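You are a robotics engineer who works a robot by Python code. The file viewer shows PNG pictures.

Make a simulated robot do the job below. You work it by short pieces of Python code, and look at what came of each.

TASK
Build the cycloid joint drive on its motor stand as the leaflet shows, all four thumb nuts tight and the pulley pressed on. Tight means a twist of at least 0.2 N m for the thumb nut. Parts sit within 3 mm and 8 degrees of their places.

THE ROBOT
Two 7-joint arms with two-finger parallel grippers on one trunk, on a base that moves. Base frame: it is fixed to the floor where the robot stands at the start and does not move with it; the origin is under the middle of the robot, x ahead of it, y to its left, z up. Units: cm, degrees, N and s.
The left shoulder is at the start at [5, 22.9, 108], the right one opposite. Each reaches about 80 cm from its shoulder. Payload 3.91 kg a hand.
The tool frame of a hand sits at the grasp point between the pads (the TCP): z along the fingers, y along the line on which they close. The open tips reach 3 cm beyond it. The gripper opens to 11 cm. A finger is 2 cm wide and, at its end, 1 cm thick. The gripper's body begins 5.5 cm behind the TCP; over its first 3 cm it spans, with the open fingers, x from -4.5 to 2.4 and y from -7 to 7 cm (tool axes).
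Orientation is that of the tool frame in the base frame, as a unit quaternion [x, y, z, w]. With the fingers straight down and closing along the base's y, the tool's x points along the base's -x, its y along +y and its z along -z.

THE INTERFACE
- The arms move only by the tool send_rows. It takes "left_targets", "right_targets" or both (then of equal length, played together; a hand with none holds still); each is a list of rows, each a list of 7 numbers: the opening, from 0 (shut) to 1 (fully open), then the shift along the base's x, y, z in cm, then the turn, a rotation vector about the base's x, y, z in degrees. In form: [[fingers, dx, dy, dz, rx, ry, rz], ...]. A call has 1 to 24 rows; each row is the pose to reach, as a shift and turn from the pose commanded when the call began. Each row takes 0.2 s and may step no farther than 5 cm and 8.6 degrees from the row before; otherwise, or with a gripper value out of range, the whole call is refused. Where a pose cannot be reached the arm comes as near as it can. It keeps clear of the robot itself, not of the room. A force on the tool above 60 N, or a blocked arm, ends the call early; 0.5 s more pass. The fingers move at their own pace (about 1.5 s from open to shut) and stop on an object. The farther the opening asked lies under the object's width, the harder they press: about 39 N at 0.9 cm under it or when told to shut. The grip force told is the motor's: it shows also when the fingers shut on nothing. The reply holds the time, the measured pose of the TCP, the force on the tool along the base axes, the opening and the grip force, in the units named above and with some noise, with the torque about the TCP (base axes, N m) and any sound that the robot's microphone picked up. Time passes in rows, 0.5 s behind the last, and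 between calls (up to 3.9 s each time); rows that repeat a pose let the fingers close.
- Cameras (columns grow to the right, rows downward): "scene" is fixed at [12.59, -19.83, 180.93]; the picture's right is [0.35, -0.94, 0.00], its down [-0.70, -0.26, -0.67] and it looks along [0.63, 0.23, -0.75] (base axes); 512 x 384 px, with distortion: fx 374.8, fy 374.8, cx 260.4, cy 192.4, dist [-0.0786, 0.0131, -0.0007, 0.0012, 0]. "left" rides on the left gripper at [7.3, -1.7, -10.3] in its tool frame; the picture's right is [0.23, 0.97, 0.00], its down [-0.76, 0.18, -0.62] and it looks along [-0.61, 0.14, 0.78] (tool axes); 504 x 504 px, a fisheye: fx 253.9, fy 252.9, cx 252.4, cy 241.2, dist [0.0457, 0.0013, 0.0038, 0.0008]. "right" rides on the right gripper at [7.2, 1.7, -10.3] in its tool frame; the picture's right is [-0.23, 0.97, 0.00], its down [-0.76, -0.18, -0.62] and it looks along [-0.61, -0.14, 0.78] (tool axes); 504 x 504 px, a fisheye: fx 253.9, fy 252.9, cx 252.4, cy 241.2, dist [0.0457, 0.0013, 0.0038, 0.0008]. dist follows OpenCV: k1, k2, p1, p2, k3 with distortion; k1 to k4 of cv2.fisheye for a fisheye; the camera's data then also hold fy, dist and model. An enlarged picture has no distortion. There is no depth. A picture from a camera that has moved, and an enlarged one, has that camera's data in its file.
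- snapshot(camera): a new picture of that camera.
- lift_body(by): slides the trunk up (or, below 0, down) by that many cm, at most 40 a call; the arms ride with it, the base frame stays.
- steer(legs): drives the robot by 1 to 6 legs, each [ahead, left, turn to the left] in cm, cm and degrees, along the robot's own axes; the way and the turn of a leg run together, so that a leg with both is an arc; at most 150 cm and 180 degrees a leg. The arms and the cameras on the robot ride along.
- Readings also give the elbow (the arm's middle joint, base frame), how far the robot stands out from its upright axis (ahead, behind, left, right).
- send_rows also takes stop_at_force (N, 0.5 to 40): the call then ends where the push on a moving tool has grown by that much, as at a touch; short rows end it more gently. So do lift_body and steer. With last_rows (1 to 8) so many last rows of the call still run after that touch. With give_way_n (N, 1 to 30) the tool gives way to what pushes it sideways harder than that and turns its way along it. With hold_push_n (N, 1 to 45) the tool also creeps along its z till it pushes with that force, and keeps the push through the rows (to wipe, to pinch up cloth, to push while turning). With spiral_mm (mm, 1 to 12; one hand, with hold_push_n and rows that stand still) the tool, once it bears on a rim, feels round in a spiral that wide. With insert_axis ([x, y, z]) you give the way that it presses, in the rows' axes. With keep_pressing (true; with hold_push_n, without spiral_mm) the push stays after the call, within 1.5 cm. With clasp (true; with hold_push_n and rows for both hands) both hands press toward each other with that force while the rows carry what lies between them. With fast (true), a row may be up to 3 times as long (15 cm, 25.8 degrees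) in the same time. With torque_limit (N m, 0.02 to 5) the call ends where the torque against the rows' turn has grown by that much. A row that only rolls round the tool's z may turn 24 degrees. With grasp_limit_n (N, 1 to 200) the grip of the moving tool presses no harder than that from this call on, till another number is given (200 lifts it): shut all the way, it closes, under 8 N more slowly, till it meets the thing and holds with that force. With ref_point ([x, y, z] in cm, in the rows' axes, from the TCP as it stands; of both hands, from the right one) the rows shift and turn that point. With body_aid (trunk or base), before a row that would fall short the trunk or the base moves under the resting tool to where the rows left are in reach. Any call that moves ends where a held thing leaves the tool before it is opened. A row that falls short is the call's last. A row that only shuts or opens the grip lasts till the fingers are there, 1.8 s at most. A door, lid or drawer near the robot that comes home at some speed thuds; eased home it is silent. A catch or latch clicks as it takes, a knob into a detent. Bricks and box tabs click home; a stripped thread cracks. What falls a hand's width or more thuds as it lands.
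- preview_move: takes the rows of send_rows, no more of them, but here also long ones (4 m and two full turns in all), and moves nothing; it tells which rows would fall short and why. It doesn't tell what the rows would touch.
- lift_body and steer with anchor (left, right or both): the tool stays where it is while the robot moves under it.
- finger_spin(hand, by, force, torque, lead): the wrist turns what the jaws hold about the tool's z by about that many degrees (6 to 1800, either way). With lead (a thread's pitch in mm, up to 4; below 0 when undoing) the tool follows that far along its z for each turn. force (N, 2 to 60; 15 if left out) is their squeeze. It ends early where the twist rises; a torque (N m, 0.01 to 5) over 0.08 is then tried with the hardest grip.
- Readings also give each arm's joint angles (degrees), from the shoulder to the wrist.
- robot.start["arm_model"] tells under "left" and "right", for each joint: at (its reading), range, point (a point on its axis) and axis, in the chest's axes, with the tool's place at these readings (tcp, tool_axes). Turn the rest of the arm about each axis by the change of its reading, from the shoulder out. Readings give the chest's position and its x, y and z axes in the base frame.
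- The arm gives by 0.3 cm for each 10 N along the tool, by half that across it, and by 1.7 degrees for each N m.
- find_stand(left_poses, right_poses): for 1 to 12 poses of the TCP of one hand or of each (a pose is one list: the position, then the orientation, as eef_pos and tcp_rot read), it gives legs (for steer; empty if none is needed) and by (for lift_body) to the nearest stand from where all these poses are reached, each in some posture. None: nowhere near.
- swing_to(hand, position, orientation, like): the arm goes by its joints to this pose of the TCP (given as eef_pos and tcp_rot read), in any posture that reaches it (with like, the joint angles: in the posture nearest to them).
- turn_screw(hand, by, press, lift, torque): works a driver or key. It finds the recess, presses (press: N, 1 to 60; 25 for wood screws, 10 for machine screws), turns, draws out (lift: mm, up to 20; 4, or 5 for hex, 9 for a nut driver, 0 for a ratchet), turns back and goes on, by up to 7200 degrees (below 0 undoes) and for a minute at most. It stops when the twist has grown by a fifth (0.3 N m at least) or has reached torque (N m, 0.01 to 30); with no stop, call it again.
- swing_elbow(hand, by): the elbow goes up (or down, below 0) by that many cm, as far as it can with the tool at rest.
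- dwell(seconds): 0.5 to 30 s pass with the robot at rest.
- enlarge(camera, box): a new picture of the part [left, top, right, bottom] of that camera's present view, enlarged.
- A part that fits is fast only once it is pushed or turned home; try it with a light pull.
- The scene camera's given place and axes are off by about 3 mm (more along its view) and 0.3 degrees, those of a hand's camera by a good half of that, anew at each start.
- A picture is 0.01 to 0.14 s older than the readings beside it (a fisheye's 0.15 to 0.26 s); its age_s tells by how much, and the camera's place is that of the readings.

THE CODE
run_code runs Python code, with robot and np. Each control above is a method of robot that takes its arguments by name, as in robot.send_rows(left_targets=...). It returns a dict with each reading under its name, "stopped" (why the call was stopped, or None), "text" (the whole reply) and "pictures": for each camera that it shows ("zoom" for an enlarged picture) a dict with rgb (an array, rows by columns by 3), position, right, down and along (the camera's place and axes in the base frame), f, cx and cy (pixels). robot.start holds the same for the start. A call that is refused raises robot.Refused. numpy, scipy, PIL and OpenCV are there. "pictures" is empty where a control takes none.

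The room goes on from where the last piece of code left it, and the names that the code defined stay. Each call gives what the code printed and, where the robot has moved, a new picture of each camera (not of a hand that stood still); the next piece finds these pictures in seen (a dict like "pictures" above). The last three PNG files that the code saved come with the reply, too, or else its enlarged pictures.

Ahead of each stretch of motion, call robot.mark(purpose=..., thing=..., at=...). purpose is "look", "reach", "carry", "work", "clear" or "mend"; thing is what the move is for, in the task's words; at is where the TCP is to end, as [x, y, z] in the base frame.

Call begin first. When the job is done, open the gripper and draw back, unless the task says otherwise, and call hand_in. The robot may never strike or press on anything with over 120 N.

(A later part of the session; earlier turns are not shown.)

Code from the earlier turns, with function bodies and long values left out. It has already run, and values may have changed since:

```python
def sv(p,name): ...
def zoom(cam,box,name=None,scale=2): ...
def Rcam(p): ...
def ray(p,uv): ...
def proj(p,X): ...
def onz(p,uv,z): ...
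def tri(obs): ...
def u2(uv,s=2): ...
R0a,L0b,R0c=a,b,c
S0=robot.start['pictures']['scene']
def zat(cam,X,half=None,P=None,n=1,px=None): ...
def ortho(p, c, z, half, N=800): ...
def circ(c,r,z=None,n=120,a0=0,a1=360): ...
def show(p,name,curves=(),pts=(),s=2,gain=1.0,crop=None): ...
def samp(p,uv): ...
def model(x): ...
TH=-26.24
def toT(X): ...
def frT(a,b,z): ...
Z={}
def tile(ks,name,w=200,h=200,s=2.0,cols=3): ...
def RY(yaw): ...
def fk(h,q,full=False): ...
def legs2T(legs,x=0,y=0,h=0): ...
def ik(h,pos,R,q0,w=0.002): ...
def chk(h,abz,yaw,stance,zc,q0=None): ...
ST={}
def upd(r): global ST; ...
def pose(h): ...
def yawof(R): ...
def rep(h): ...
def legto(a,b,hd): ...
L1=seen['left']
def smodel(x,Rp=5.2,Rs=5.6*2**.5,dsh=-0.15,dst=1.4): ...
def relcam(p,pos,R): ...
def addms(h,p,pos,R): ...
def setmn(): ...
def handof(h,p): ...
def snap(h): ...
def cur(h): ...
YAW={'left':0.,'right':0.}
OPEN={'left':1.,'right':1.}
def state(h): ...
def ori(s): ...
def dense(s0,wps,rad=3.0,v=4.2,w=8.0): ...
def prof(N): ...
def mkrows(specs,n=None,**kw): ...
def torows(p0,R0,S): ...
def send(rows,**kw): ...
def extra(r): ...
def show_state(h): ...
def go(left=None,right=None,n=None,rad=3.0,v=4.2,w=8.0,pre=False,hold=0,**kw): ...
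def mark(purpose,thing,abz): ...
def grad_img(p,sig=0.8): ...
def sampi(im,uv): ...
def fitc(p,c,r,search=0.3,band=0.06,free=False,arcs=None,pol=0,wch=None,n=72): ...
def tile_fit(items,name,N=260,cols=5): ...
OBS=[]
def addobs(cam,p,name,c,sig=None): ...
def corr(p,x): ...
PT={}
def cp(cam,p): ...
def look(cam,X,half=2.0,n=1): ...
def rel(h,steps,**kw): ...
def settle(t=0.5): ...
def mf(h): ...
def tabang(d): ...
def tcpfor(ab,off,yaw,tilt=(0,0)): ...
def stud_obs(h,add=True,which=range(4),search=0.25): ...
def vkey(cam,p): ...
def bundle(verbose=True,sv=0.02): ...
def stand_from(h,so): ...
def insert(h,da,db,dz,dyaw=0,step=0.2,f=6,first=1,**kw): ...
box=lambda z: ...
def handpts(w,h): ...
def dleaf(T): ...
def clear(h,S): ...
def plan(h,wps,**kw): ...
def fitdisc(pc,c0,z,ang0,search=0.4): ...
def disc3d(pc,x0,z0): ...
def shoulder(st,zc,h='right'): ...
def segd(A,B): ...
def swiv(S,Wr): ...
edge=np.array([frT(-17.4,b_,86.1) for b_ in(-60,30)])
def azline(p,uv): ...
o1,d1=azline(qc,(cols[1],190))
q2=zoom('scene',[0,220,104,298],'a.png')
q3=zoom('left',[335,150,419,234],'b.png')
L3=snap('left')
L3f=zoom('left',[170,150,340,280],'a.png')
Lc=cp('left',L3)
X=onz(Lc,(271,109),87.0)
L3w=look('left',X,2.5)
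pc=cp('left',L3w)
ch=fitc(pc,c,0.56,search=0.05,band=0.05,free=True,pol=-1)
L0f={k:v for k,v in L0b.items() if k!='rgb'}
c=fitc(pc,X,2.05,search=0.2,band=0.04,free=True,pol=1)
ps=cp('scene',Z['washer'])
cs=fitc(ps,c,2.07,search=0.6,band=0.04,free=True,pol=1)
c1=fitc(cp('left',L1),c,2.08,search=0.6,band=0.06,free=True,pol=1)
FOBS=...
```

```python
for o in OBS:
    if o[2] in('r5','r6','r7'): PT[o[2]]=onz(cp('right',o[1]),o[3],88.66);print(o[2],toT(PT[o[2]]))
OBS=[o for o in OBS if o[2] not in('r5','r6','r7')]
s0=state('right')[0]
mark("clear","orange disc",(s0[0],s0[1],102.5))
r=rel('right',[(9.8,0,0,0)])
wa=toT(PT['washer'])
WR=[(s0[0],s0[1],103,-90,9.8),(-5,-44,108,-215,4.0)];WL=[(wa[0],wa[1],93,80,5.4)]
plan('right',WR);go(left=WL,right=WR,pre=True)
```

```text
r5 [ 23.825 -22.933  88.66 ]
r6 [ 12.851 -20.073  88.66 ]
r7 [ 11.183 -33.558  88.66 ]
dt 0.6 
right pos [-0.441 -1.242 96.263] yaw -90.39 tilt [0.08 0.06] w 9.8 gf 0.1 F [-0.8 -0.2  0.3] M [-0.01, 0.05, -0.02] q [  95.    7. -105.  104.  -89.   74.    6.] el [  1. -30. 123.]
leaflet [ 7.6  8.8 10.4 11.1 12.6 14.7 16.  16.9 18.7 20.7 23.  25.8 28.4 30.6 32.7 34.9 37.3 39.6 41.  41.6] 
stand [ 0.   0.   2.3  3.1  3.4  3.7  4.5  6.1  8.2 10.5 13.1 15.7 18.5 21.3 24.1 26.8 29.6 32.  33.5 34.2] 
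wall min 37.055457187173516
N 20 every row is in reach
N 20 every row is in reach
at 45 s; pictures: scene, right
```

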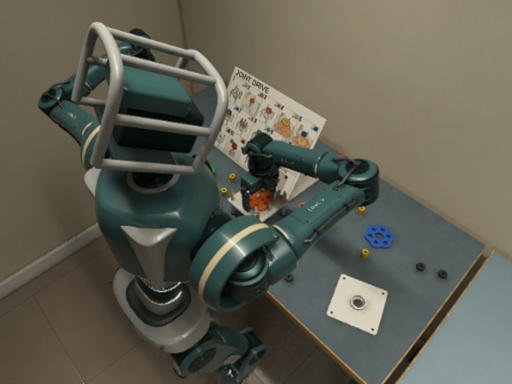

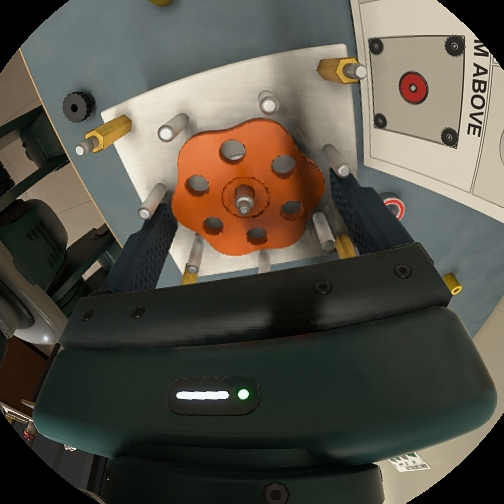

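```python
mark("reach","washer",WL[0])
r=go(left=WL,right=WR);settle();show_state('left')
L4w=look('left',PT['washer'],3.2);pc=cp('left',L4w)
c=fitc(pc,PT['washer'],2.05,search=0.3,band=0.04,free=True,pol=1);print('washer',toT(c),fitc.info)
OBS.append(('left',{k:v for k,v in L4w.items() if k!='rgb'},'washer',proj(pc,c),0.4))
show(pc,'a.png',curves=[circ(c,fitc.info[0])])
```

```text
>> left joints allow a turn about the tool's z of: [80.0, -260.0] | right joints allow a turn about the tool's z of: [100.0, -240.0]
left pos [-7.755 44.519 93.006] yaw 80.28 tilt [-0.21  0.2 ] w 5.4 gf 0.0 F [-0.9 -0.1 -0.1] M [-0.01, -0.03, 0.03] q [ 112.  106. -124.  113. -100.   81.  -90.] el [-37.  48. 117.]
right pos [ -4.794 -43.881 107.82 ] yaw -214.81 tilt [-0.05 -0.2 ] w 3.98 gf 0.2 F [-1.2  0.5  0. ] M [-0.01, -0.02, 0.0] q [ 117.   94. -103.  129.  -83.  101.   71.] el [-30. -60. 120.]
left pos [-7.757 44.516 93.024] yaw 80.28 tilt [-0.23  0.21] w 5.4 gf 0.0 F [-0.3  0.6  1.3] M [0.01, 0.0, 0.0] q [ 112.  106. -124.  113. -100.   81.  -90.] el [-37.  48. 117.]
washer [-7.574 44.407 87.451] (2.042, 65, 72, 0.0088)
at 50 s; pictures: scene, right, left, a.png
```

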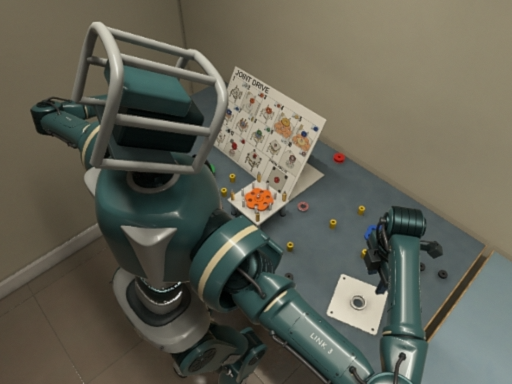

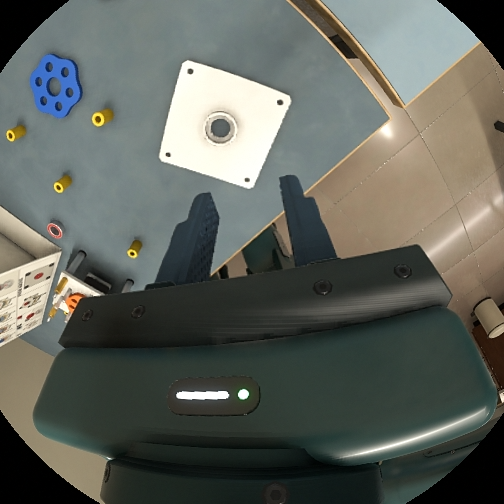

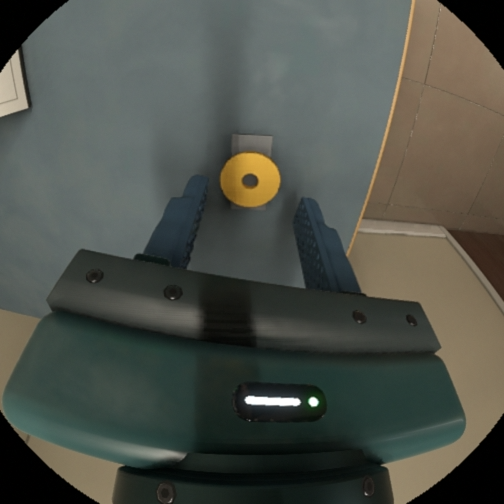

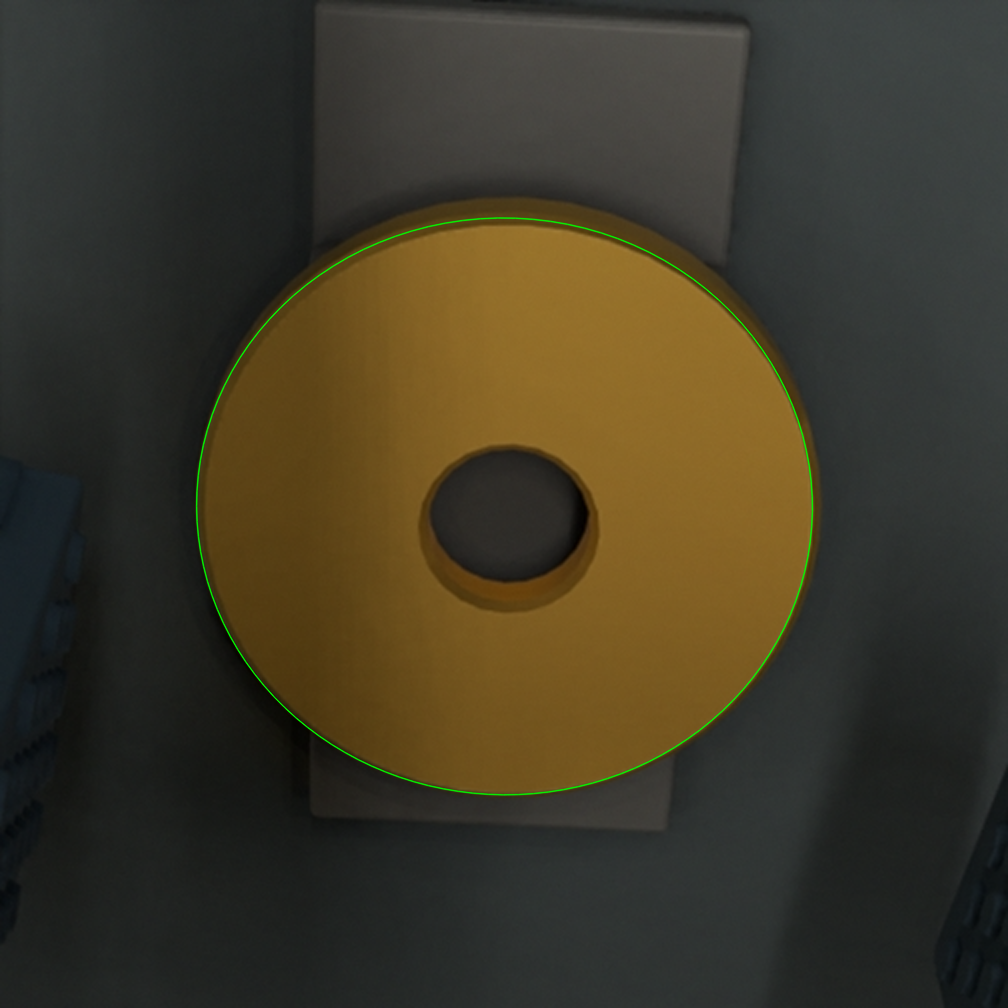

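```python
ch=fitc(pc,c,0.6,search=0.05,band=0.025,free=True,pol=-1);print('hole',toT(ch),fitc.info)
c=fitc(pc,ch,2.02,search=0,band=0.02,free=True,pol=1);print('washer',toT(c),fitc.info)
OBS[-1]=('left',OBS[-1][1],'washer',proj(pc,c),0.4)
X,e=tri([(cp(o[0],o[1]),o[3]) for o in OBS if o[2]=='washer']);print(toT(X),e)
wz=87.35;wa=toT(onz(pc,proj(pc,c),wz));print(wa)
mark("reach","washer",(wa[0],wa[1],wz+2.4))
r=go(left=[(wa[0],wa[1],wz+2.4,80,5.2)],v=1.2);settle();show_state('left')
L5w=look('left',frT(*wa),3.0);pc=cp('left',L5w)
ch=fitc(pc,frT(*wa),0.6,search=0.2,band=0.025,free=True,pol=-1);print('hole',toT(ch),fitc.info)
c=fitc(pc,ch,2.03,search=0.03,band=0.025,free=True,pol=1);print('washer',toT(c),fitc.info)
show(pc,'a.png',curves=[circ(c,fitc.info[0])])
```

```text
hole [-7.603 44.425 87.451] (0.599, 72, 72, 0.0014)
washer [-7.603 44.426 87.451] (2.019, 65, 72, 0.0014)
[-7.619 44.41  87.476] [0.08521945098819356, 0.02804172442300662, 0.10299354720528986, 0.016289271703413894]
[-7.606 44.472 87.35 ]
>> left joints allow a turn about the tool's z of: [80.0, -260.0]
left pos [-7.402 44.434 89.653] yaw 79.73 tilt [ 0.09 -0.1 ] w 5.26 gf 0.0 F [ 0.2  1.1 -0.1] M [0.0, 0.01, 0.01] q [ 103.  102. -124.  111. -101.   71.  -89.] el [-36.  48. 119.]
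left pos [-7.415 44.422 89.68 ] yaw 79.72 tilt [ 0.07 -0.12] w 5.26 gf 0.0 F [-0.3 -0.5  1.5] M [0.01, 0.0, 0.01] q [ 103.  103. -124.  111. -101.   71.  -89.] el [-36.  48. 119.]
hole [-7.508 44.368 87.35 ] (0.599, 72, 72, 0.0013)
washer [-7.508 44.37  87.35 ] (2.023, 58, 72, 0.0016)
at 52 s; pictures: scene, left, a.png
```

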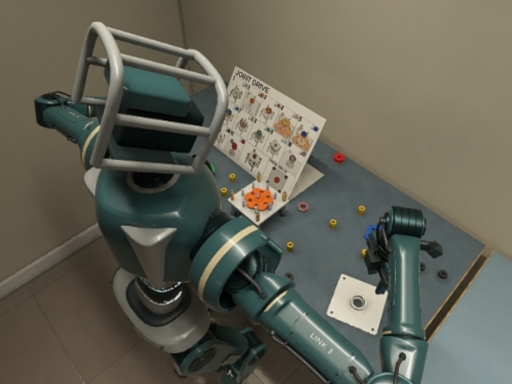

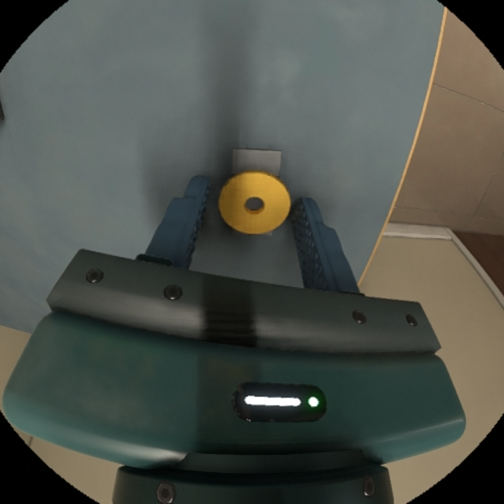

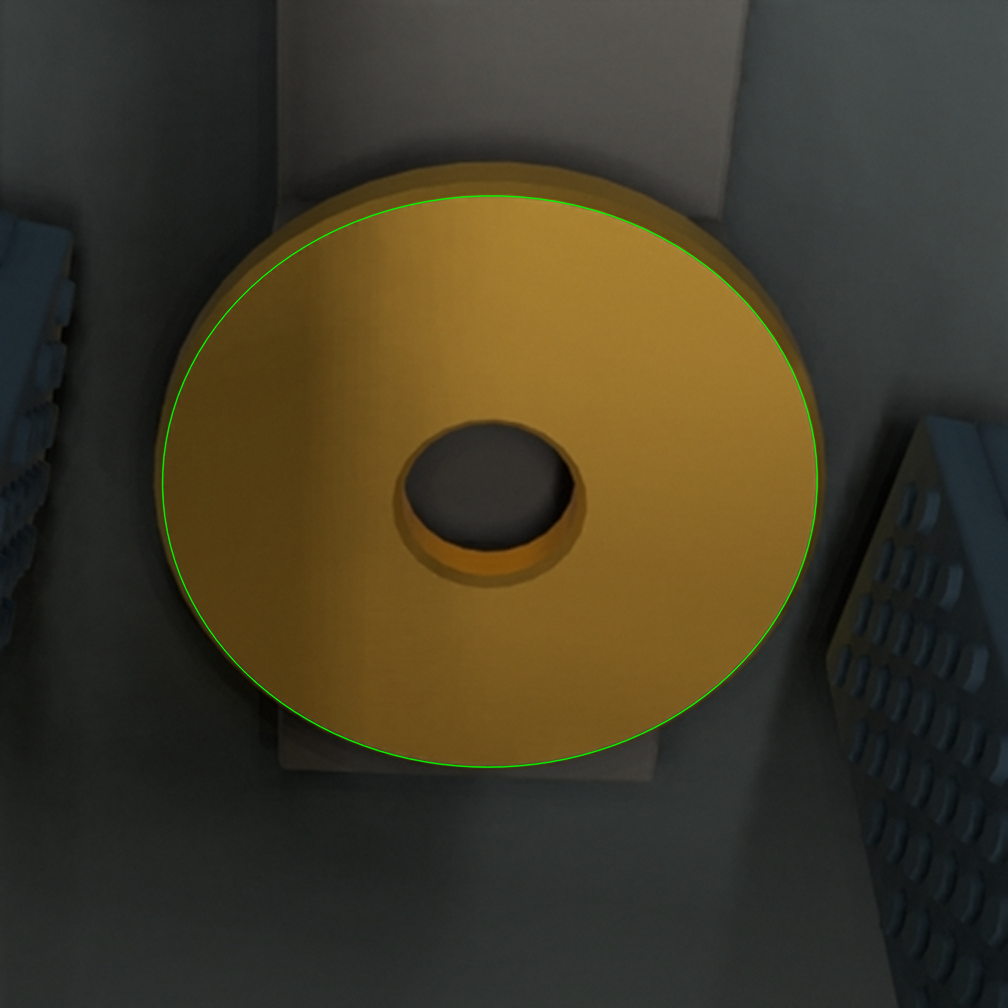

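```python
r=rel('left',[(4.8,-0.09,-0.05,0.08),(0,-0.09,-0.05,0.08)],grasp_limit_n=25)
def ring3d(pc,X,r_,pol=1,search=0.25,band=0.025,arcs=None,wch=None):
    """centre of a level circle of known radius, depth from its size"""
    c=fitc(pc,X,r_,search=search,band=band,free=True,pol=pol,arcs=arcs,wch=wch);inf=fitc.info
    c=pc['position']+(c-pc['position'])*r_/inf[0]
    return c,inf
if 3.8<ST['left_width']<4.3:
    mark("carry","washer",(-0.4,-0.43,97.2))
    W=[(-7.5,44.4,97,80,0),(-2.5,14,102.5,60,0),(-0.4,-0.43,101.5,55,0)]
    r=go(left=W,rad=5);settle();show_state('left')
    it,so=stud_obs('left',search=0.35);tile_fit(it,'b.png',cols=4,N=200)
    if len(so)>=2: print(stand_from('left',so))
    p0,R0=cur('left');X=p0+R0.apply([0,0,2.4]);L6=look('left',X,3.6);pc=cp('left',L6)
    c,inf=ring3d(pc,X,0.6,pol=0,search=0.2);print('hole',R0.inv().apply(c-p0),inf)
    show(pc,'a.png',curves=[circ(c,0.6),circ(c,2.02)])
```

```text
dt 0.8 
left pos [-7.461 44.479 89.829] yaw 79.77 tilt [ 0.07 -0.12] w 4.04 gf 22.5 F [ 0.4 -0.9  0.7] M [0.02, 0.02, -0.02] q [ 103.  103. -124.  112. -101.   72.  -89.] el [-36.  48. 119.]
>> left joints allow a turn about the tool's z of: [130.0, -210.0]
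left pos [ -0.463  -0.698 101.535] yaw 55.30 tilt [-0.21  0.04] w 4.04 gf 22.4 F [ 0.2  0.1 -0.9] M [-0.02, 0.0, 0.02] q [ 103.   25. -104.  118.  -83.   77.  -35.] el [ -2.  29. 127.]
left pos [ -0.429  -0.483 101.387] yaw 55.21 tilt [-0.18  0.07] w 4.04 gf 22.2 F [-0.1 -0.   0.2] M [0.0, -0.03, 0.0] q [ 103.   25. -104.  118.  -84.   77.  -35.] el [ -2.  29. 127.]
stud 0 [ 0.039 -0.031  0.   ] (0.199, 72, 72, 0.0006) True
stud 1 [-0.055 -0.036  0.   ] (0.198, 69, 72, 0.0018) True
stud 2 [-0.361 -0.01   0.   ] (0.187, 38, 72, 0.0089) False
stud 3 [ 0.046 -0.108  0.   ] (0.198, 72, 72, 0.0012) True
(array([-0.391, -0.444, 97.254,  0.131]), array([ 0.287,  0.217, -0.263,  0.114, -0.034, -0.355]))
hole [-0.172  0.011  2.68 ] (0.587, 57, 72, 0.0042)
at 57 s; pictures: scene, left, b.png, a.png
```

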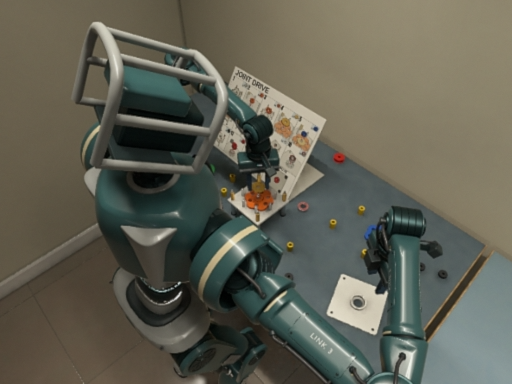

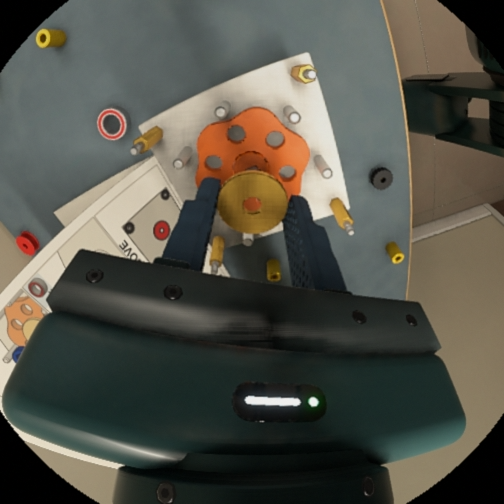

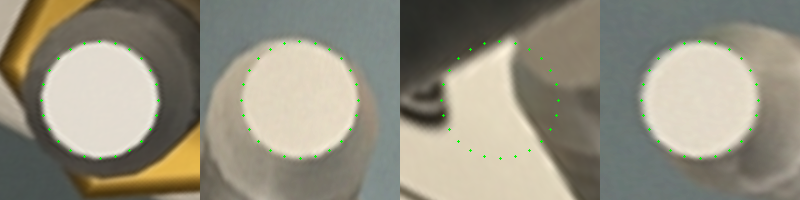

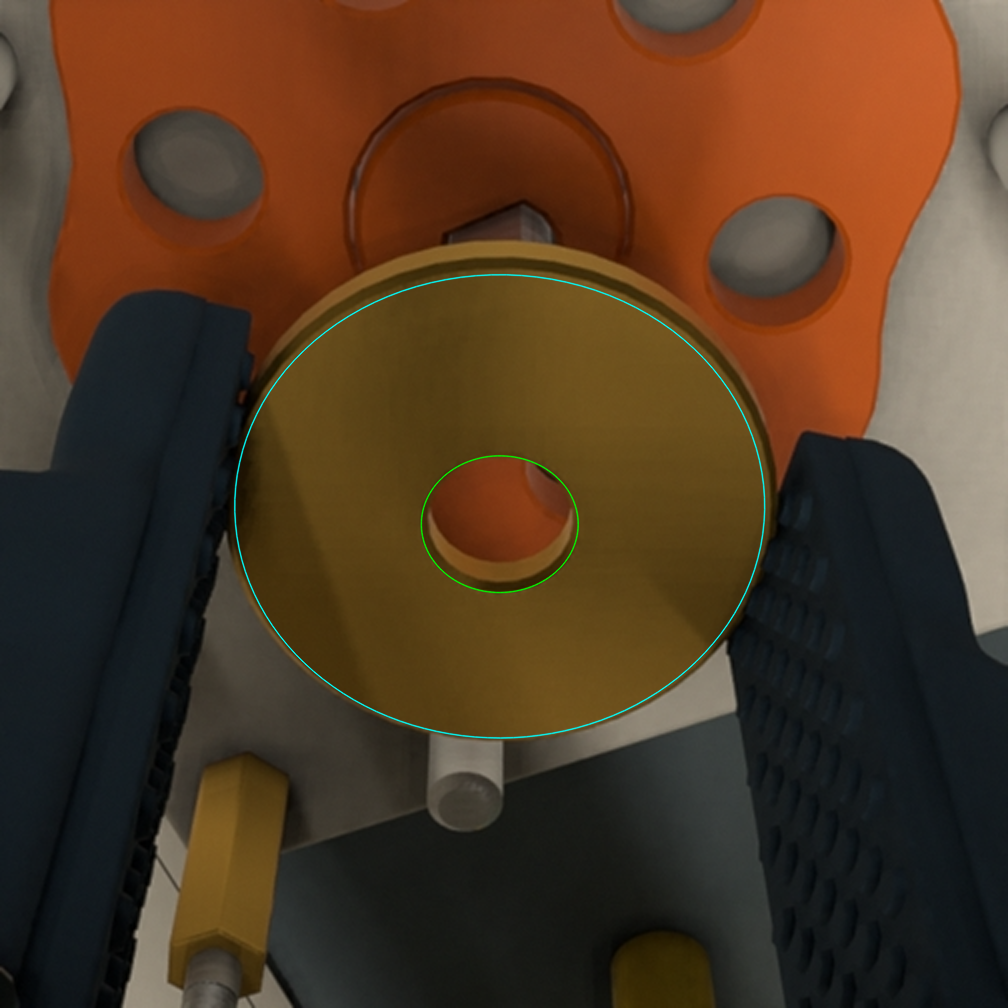

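```python
c0=p0+R0.apply([-0.02,0,2.43]);c0=onz(pc,proj(pc,c),c0[2])
camdir=TH+180+55
c,inf=ring3d(pc,c0,2.02,pol=1,search=0,band=0.025,arcs=[(camdir-60,camdir+60),(camdir+130,camdir+230)]);print(R0.inv().apply(c-p0),inf,toT(c))
show(pc,'a.png',curves=[circ(c,0.6),circ(c,2.02)],gain=1.5)
WC=R0.inv().apply(c-p0)
x,_=stand_from('left',so);print(x[:2]-toT(c)[:2], 'tilt',state('left')[0][5:])
```

```text
[-0.007 -0.025  2.393] (2.026, 34, 44, 0.0019) [-0.407 -0.499 98.995]
[0.016 0.055] tilt [-0.177  0.067]
at 57 s; pictures: a.png
```

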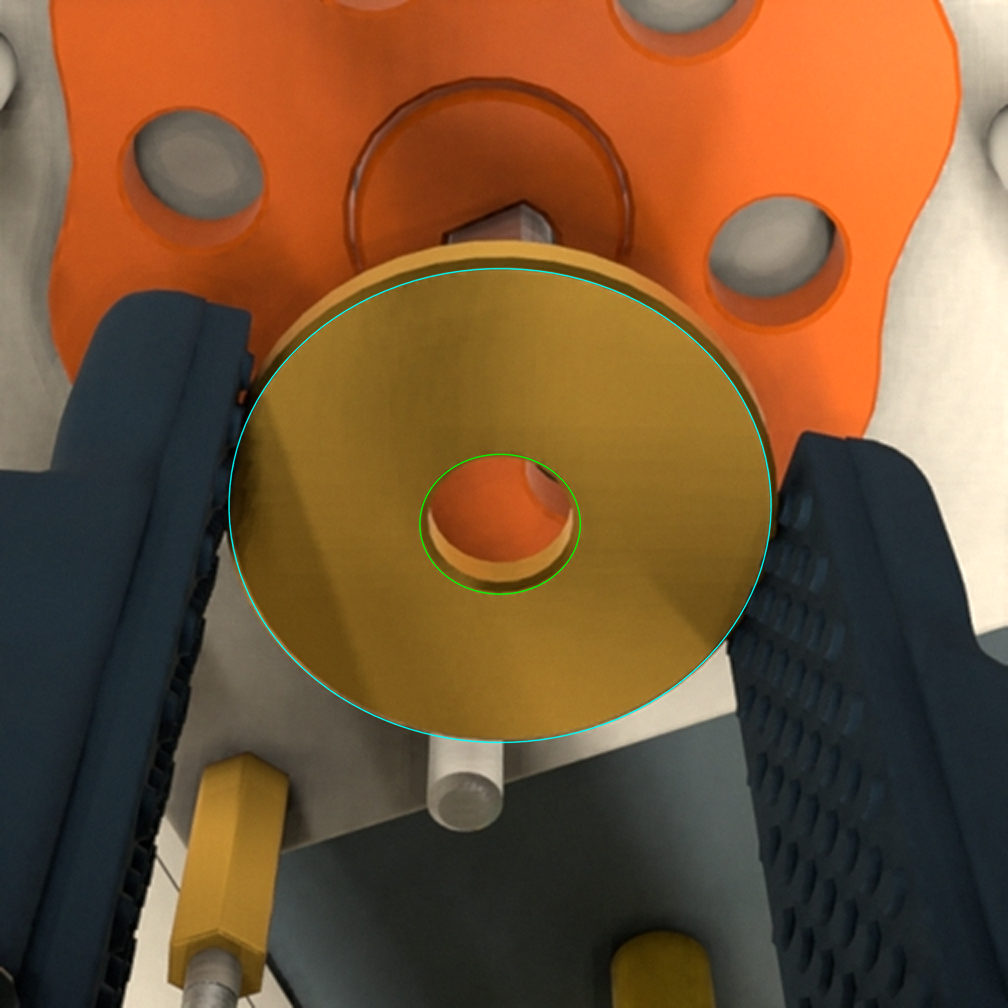

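```python
def down(h,da,db,zs,dyaw=0,f=6,**kw):
    o=OPEN[h]*11
    return rel(h,[(o,da,db,z,dyaw) for z in zs],stop_at_force=f,**kw)
def ramp(dz,fast,step=0.2,fs=0.5):
    """descent of dz (positive), the first 'fast' cm in longer rows"""
    n1=int(np.ceil(fast/fs)) if fast>0 else 0;n2=int(np.ceil((dz-fast)/step))
    return [-fast*(i+1)/n1 for i in range(n1)]+[-(fast+(dz-fast)*(i+1)/n2) for i in range(n2)]
r=down('left',0.016,0.055,ramp(4.45,2.5))
p0,R0=cur('left');L7=look('left',p0+R0.apply(WC),3.6);show(cp('left',L7),'a.png',gain=1.4)
```

```text
dt 3.3 
left pos [-0.42  -0.437 96.942] yaw 55.18 tilt [-0.46 -0.11] w 4.04 gf 21.6 F [ 0.1 -2.9  2. ] M [-0.09, 0.04, 0.0] q [  98.   24. -108.  117.  -90.   74.  -34.] el [ -2.  29. 124.]
at 60 s; pictures: scene, left, a.png
```

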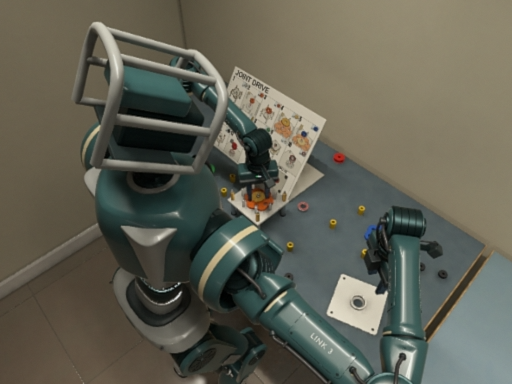

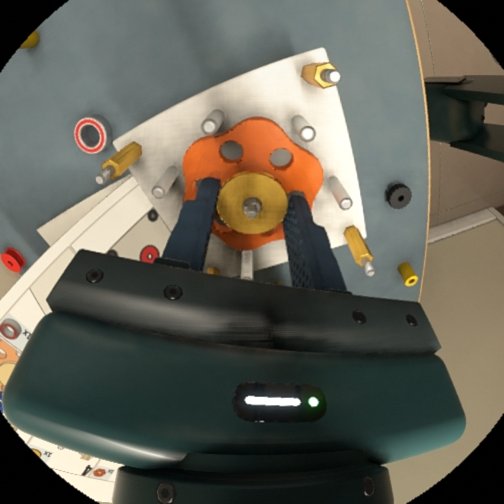

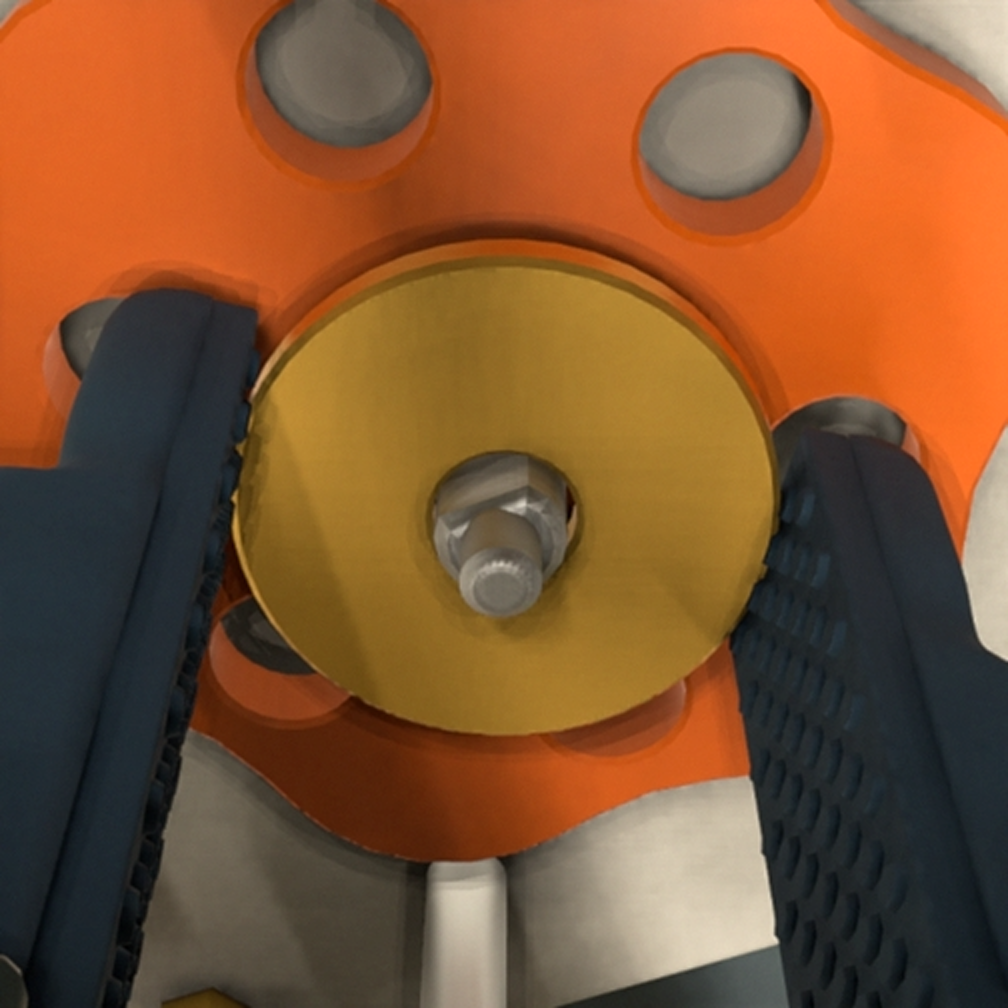

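```python
s0=state('left')[0]
mark("clear","washer",(-6,29,106))
r=rel('left',[(5.0,0,0,0)])
L8=look('left',frT(-0.4,-0.43,94.3),3.6);show(cp('left',L8),'a.png',gain=1.4)
r=go(left=[(s0[0],s0[1],103.5,55,5.0),(-6,29,106,55,3.2)])
Sx=zat('scene',frT(-0.4,-0.43,94),px=32,P=cp('scene',S0),n=2);show(Sx,'b.png',gain=1.2)
```

```text
dt 0.6 
left pos [-0.539 -0.397 96.947] yaw 55.27 tilt [-0.1  -0.36] w 5.07 gf 0.1 F [-0.2  1.   0.2] M [-0.02, -0.03, 0.04] q [  98.   24. -108.  117.  -90.   74.  -33.] el [ -2.  28. 124.]
>> left joints allow a turn about the tool's z of: [90.0, -250.0]
left pos [ -5.86   28.978 106.099] yaw 54.72 tilt [0.11 0.14] w 3.24 gf 0.1 F [0.5 0.9 0.2] M [0.01, 0.0, -0.01] q [ 113.   89. -103.  134.  -83.   97.  -81.] el [-29.  48. 121.]
at 64 s; pictures: scene, left, a.png, b.png
```

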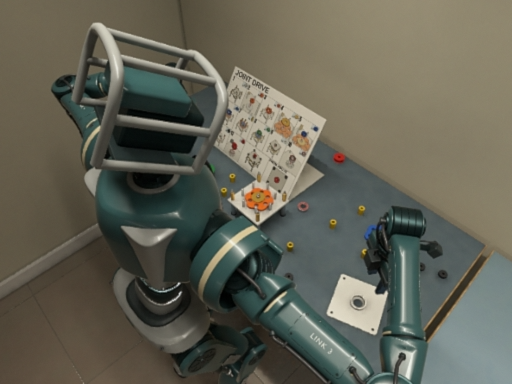

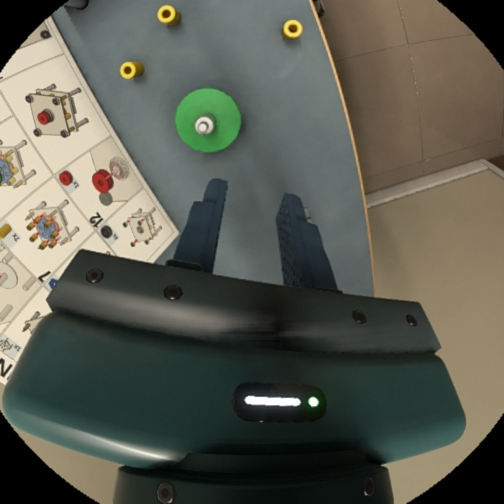

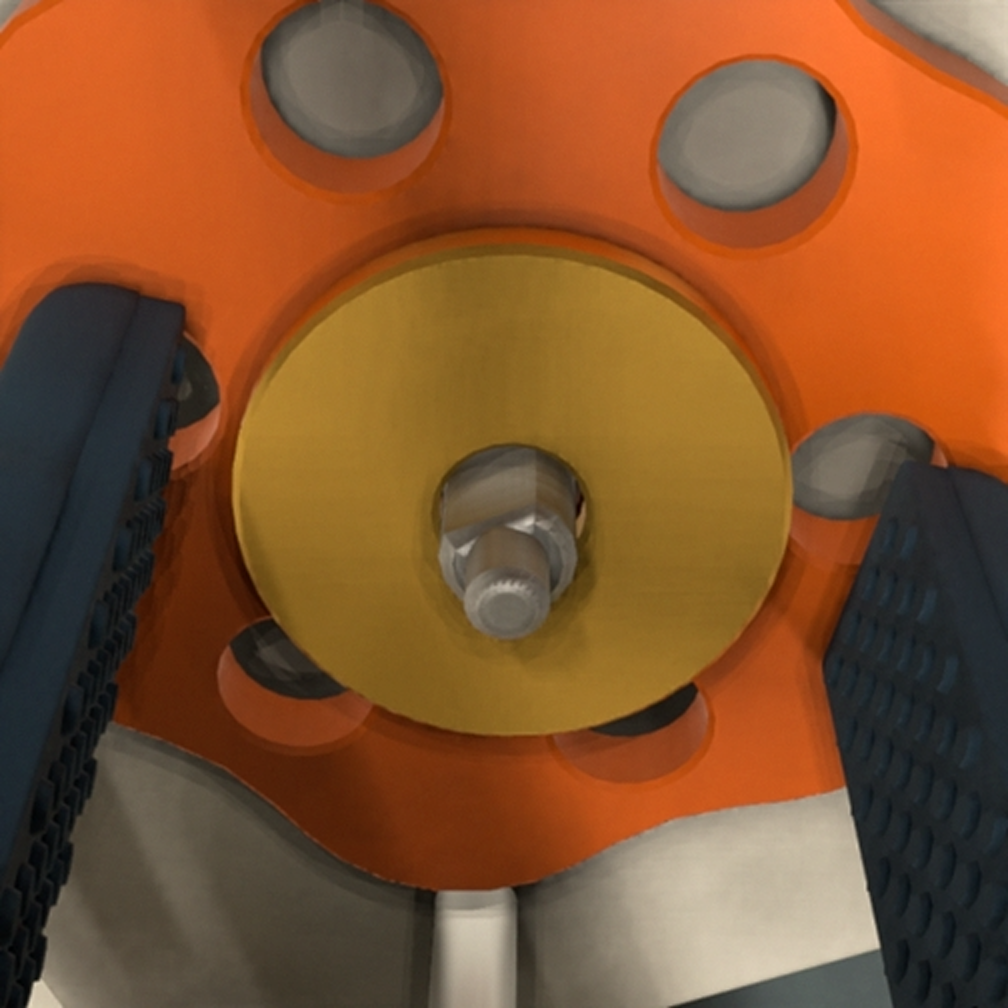

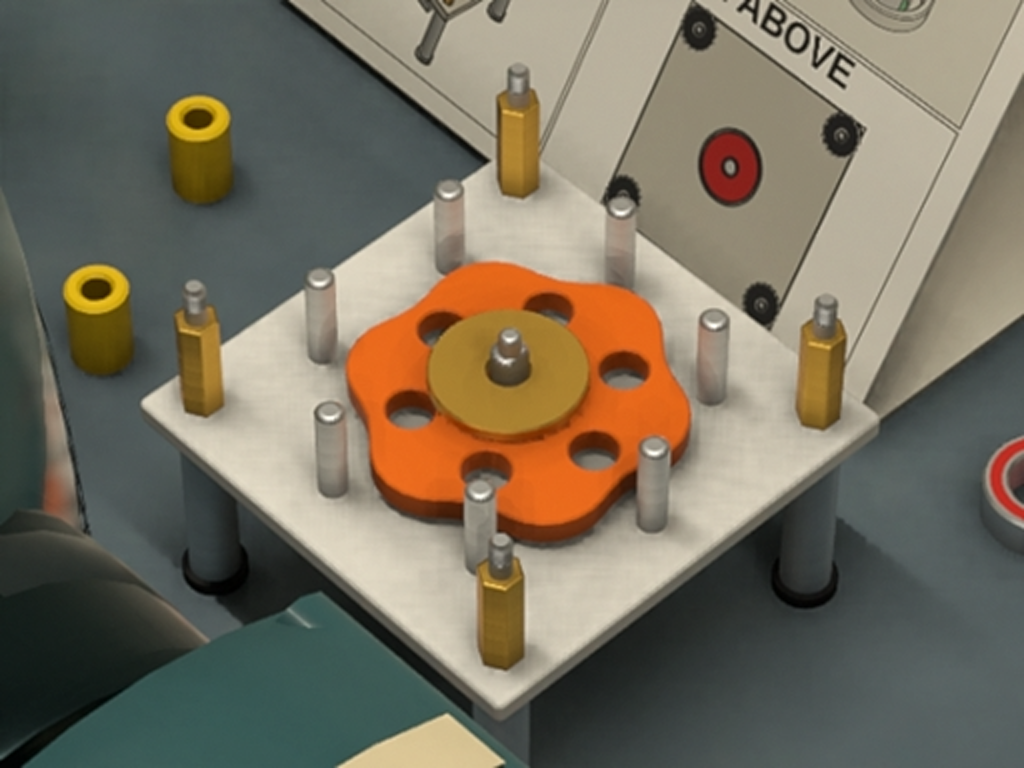

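```python
Pc=cp('left',snap('left'));it=[]
for nm,uv in(('r1',(126,70)),('r2',(167,13)),('r3',(293,28))):
    X=onz(Pc,uv,88.66);p=look('left',X,1.5);pc=cp('left',p);c=fitc(pc,X,0.42,search=0.3,band=0.04,free=True,pol=-1);print(nm,toT(c),fitc.info);PT[nm]=c
Lg=look('left',onz(Pc,(208,120),88.5),4.2)
Pc=cp('right',snap('right'));Rcv=look('right',onz(Pc,(221,126),86.5),9.5)
show(cp('left',Lg),'a.png');show(cp('right',Rcv),'b.png')
mark("reach","blue cam",(12.5,18,115))
r=upd(robot.lift_body(by=7));print(ST['chest position'],ST['trunk travel left (down, up)'],extra(r))
for tg in((33.7,15.5),(37,15.5),(41,15.5),(44,15.5)):
    r=robot.find_stand(right_poses=[list(frT(*tg,89.2))+list(RY(-225).as_quat())]);print(tg,r['text'].replace('\n',' '),legs2T(r['legs'],*ST['robot x, y, heading']) if r.get('legs') else '')
show_state('left');show_state('right')
```

```text
r1 [ 2.999 16.384 88.66 ] (0.419, 72, 72, 0.0023)
r2 [-3.311 13.325 88.66 ] (0.42, 72, 72, 0.0013)
r3 [-13.848  19.755  88.66 ] (0.421, 72, 72, 0.0008)
[49.4, 17.58, 128.02] [-50.0, 0.3] 
(33.7, 15.5) legs: [[0.0, 7.5, 0.0], [0.0, 0.0, 90.0]] by: -10.0 (array([-35.523,   1.914]), 90.44)
(37, 15.5) legs: [[0.0, 7.5, 0.0], [0.0, 0.0, 90.0]] by: -20.0 (array([-35.523,   1.914]), 90.44)
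(41, 15.5) legs: [[0.0, 7.5, 0.0], [0.0, 0.0, 90.0]] by: -20.0 (array([-35.523,   1.914]), 90.44)
(44, 15.5) legs: [[0.0, 7.5, 0.0], [0.0, 0.0, 90.0]] by: -20.0 (array([-35.523,   1.914]), 90.44)
left pos [ -5.799  28.985 112.928] yaw 54.68 tilt [0.12 0.17] w 3.24 gf 0.1 F [ 0.9 -0.1  0. ] M [-0.02, 0.0, -0.02] q [ 114.   89. -105.  134.  -83.   97.  -81.] el [-29.  48. 129.]
right pos [ -5.019 -43.789 114.947] yaw -214.75 tilt [-0.08 -0.2 ] w 3.98 gf 0.1 F [0.5 0.8 0.2] M [0.0, 0.01, 0.0] q [ 120.   94. -106.  129.  -83.  102.   71.] el [-30. -60. 127.]
at 65 s; pictures: scene, right, left, a.png, b.png
```

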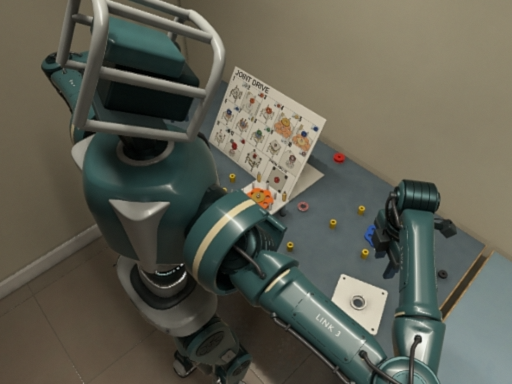

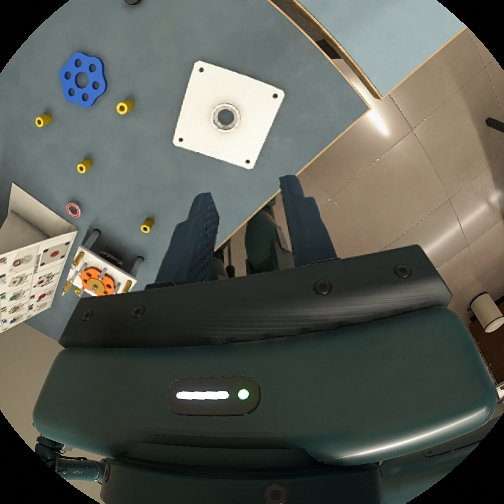

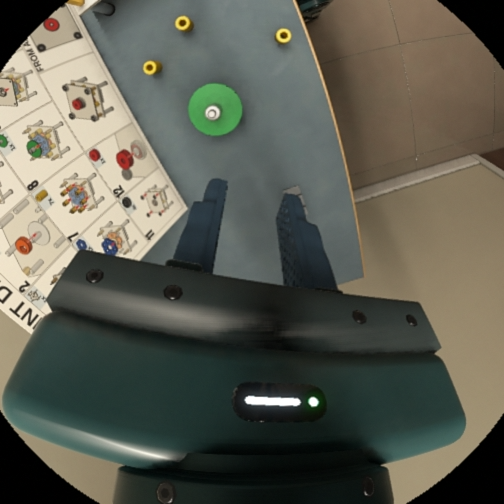

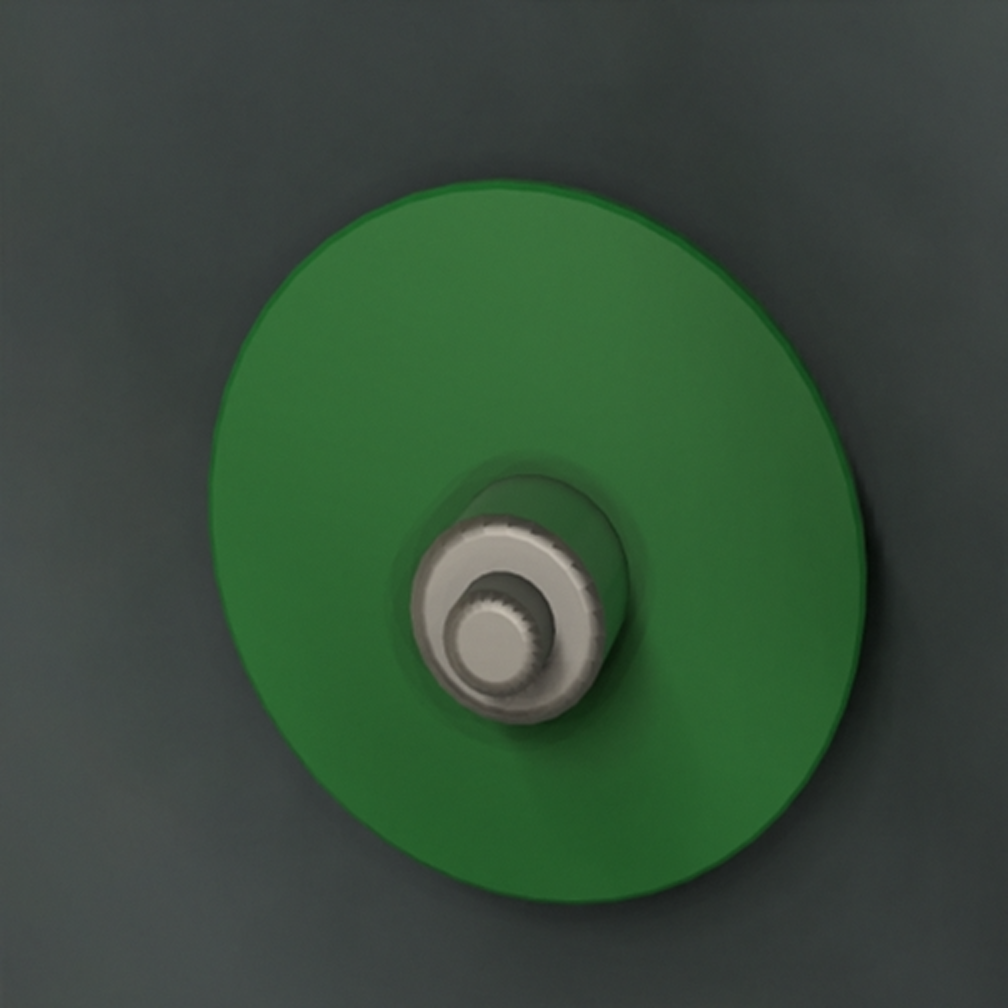

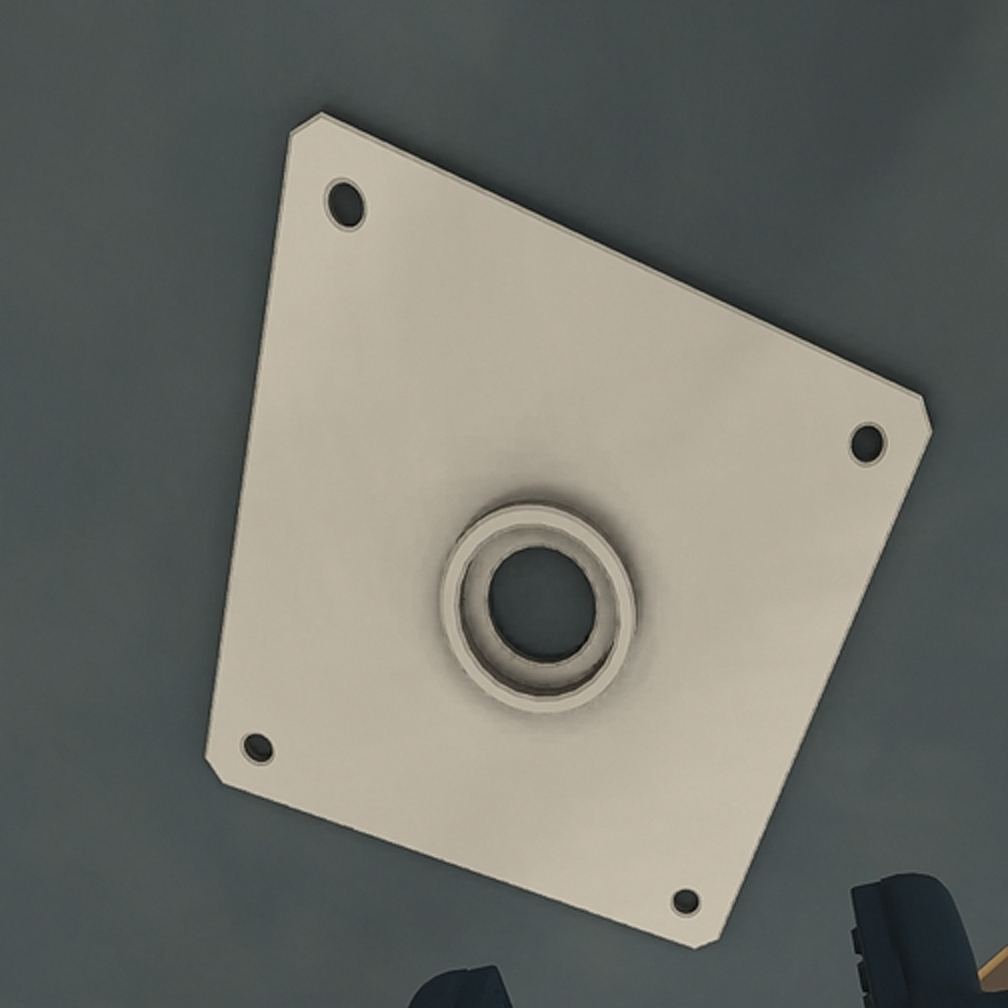

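```python
leg=legto(-35.4,6,68);print(leg)
r=upd(robot.steer(legs=[leg]));print(extra(r),r['stopped'],ST['time'])
print(toT(ST['robot x, y, heading'])[:2],ST['robot x, y, heading'][2]-TH,toT(ST['chest position']))
YAW['left']+=68;YAW['right']+=68
show_state('left');show_state('right')
```

```text
[6.965887299170814, 10.119752408002235, 67.56]
stops so far: 1 | stopped in leg 1: the robot was blocked (the scanner: something stands in the base's way); the commanded pose is now the measured one stopped in leg 1: the robot was blocked (the scanner: something stands in the base's way); the commanded pose is now the measured one 71.1
[-33.907  -1.328] 25.74 [-33.743  -1.526 127.95 ]
left pos [-21.783  42.417 112.967] yaw 79.92 tilt [-0.05  0.19] w 3.24 gf 0.2 F [ 0.8 -1.   0.3] M [-0.01, 0.02, 0.02] q [ 114.   89. -105.  134.  -83.   97.  -81.] el [-50.  50. 128.]
right pos [ 10.018 -23.148 114.818] yaw -189.57 tilt [ 0.06 -0.23] w 3.98 gf 0.0 F [-0.4  0.3  0.4] M [-0.01, -0.03, 0.01] q [ 120.   94. -106.  129.  -83.  102.   71.] el [ -6. -48. 127.]
at 71 s; pictures: scene, right, left
```

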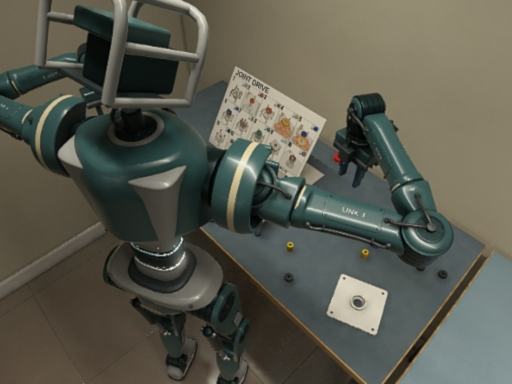

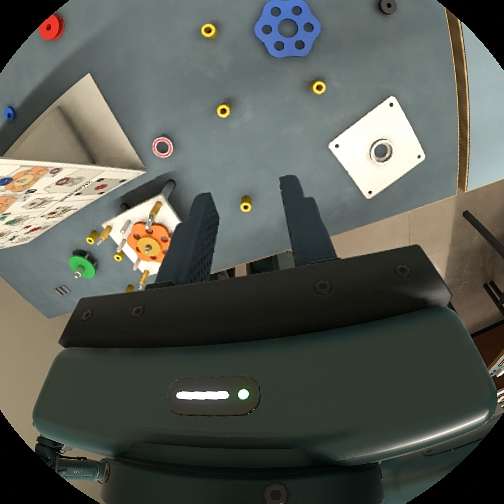

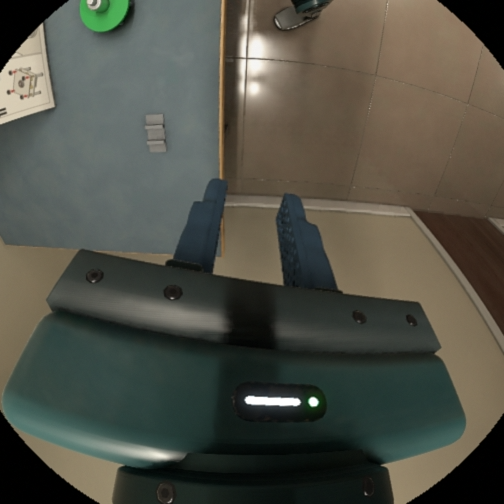

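```python
print(r['text'])
cx=np.array(ST['chest position']);A=np.array(ST['chest axes'])
p=zoom('scene',[110,230,315,384]);pc=cp('scene',p)
show(pc,'a.png',curves=[edge,edge-[0,0,3]],gain=1.5)
for tg in((30,15.5),(33.7,15.5),(37,15.5),(41,15.5),(44,15.5),(33.7,0),(38.6,-2.5)):
  for z in(89.2,110):
    r=robot.find_stand(right_poses=[list(frT(*tg,z))+list(RY(-225).as_quat())]);print(tg,z,r['text'].replace('\n',' '),legs2T(r['legs'],*ST['robot x, y, heading']) if r.get('legs') else '')
```

```text
time: 71.1
left_eef_pos: [82.82, 54.66, 113.12]
left_tcp_rot: [-0.452, 0.892, 0.001, -0.001]
left_force: [0.3, -1.3, 0.3]
left_moment: [-0.01, 0.02, 0.02]
left_width: 3.24
left_finger_force: 0.2
left_joint angles: [114.3, 89.3, -105.0, 133.6, -83.3, 96.7, -81.2]
left_elbow: [60.38, 74.24, 128.47]
right_eef_pos: [82.34, -18.11, 114.78]
right_tcp_rot: [0.952, -0.307, 0.003, -0.001]
right_force: [-0.2, 0.4, 0.4]
right_moment: [-0.01, -0.03, 0.01]
right_width: 3.98
right_finger_force: 0.0
right_joint angles: [119.8, 94.0, -105.9, 128.7, -83.1, 101.8, 70.9]
right_elbow: [57.06, -33.39, 127.36]
trunk travel left (down, up): [-50.0, 0.3]
robot x, y, heading: [52.55, 20.87, -0.5]
stands out: [37.4, 29.5, 60.1, 60.2]
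chest position: [52.61, 20.62, 127.95]
chest axes: [[1.0, -0.0096, 0.0], [0.0096, 1.0, 0.0], [0.0, 0.0, 1.0]]
stops so far: 1
stopped in leg 1: the robot was blocked (the scanner: something stands in the base's way); the commanded pose is now the measured one
(30, 15.5) 89.2 legs: [[0.0, 7.5, 0.0], [0.0, 0.0, 60.0]] by: 0.0 (array([-37.164,   5.428]), 85.74)
(30, 15.5) 110 legs: [[0.0, 15.0, 0.0], [0.0, 0.0, 30.0]] by: 0.0 (array([-40.421,  12.183]), 55.739999999999995)
(33.7, 15.5) 89.2 legs: [[0.0, 7.5, 0.0], [0.0, 0.0, 60.0]] by: -10.0 (array([-37.164,   5.428]), 85.74)
(33.7, 15.5) 110 legs: [[0.0, 7.5, 0.0], [0.0, 0.0, 60.0]] by: 0.0 (array([-37.164,   5.428]), 85.74)
(37, 15.5) 89.2 legs: [[0.0, 0.0, 60.0]] by: -30.0 (array([-33.907,  -1.328]), 85.74)
(37, 15.5) 110 legs: [[0.0, 7.5, 0.0], [0.0, 0.0, 60.0]] by: 0.0 (array([-37.164,   5.428]), 85.74)
(41, 15.5) 89.2 legs: [[7.5, 15.0, 0.0], [0.0, 0.0, 60.0]] by: -30.0 (array([-33.665,  15.441]), 85.74)
(41, 15.5) 110 legs: [[0.0, 7.5, 0.0], [0.0, 0.0, 60.0]] by: 0.0 (array([-37.164,   5.428]), 85.74)
(44, 15.5) 89.2 legs: [[7.5, 15.0, 0.0], [0.0, 0.0, 60.0]] by: -30.0 (array([-33.665,  15.441]), 85.74)
(44, 15.5) 110 legs: None by: None 
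(33.7, 0) 89.2 legs: [[0.0, 7.5, 0.0], [0.0, 0.0, 30.0]] by: -30.0 (array([-37.164,   5.428]), 55.739999999999995)
(33.7, 0) 110 legs: [[0.0, 7.5, 0.0], [0.0, 0.0, 60.0]] by: 0.0 (array([-37.164,   5.428]), 85.74)
(38.6, -2.5) 89.2 legs: [[0.0, 0.0, 60.0]] by: -30.0 (array([-33.907,  -1.328]), 85.74)
(38.6, -2.5) 110 legs: [[-7.5, -7.5, 0.0], [0.0, 0.0, 60.0]] by: 0.0 (array([-37.406, -11.341]), 85.74)
at 71 s; pictures: scene, a.png
```

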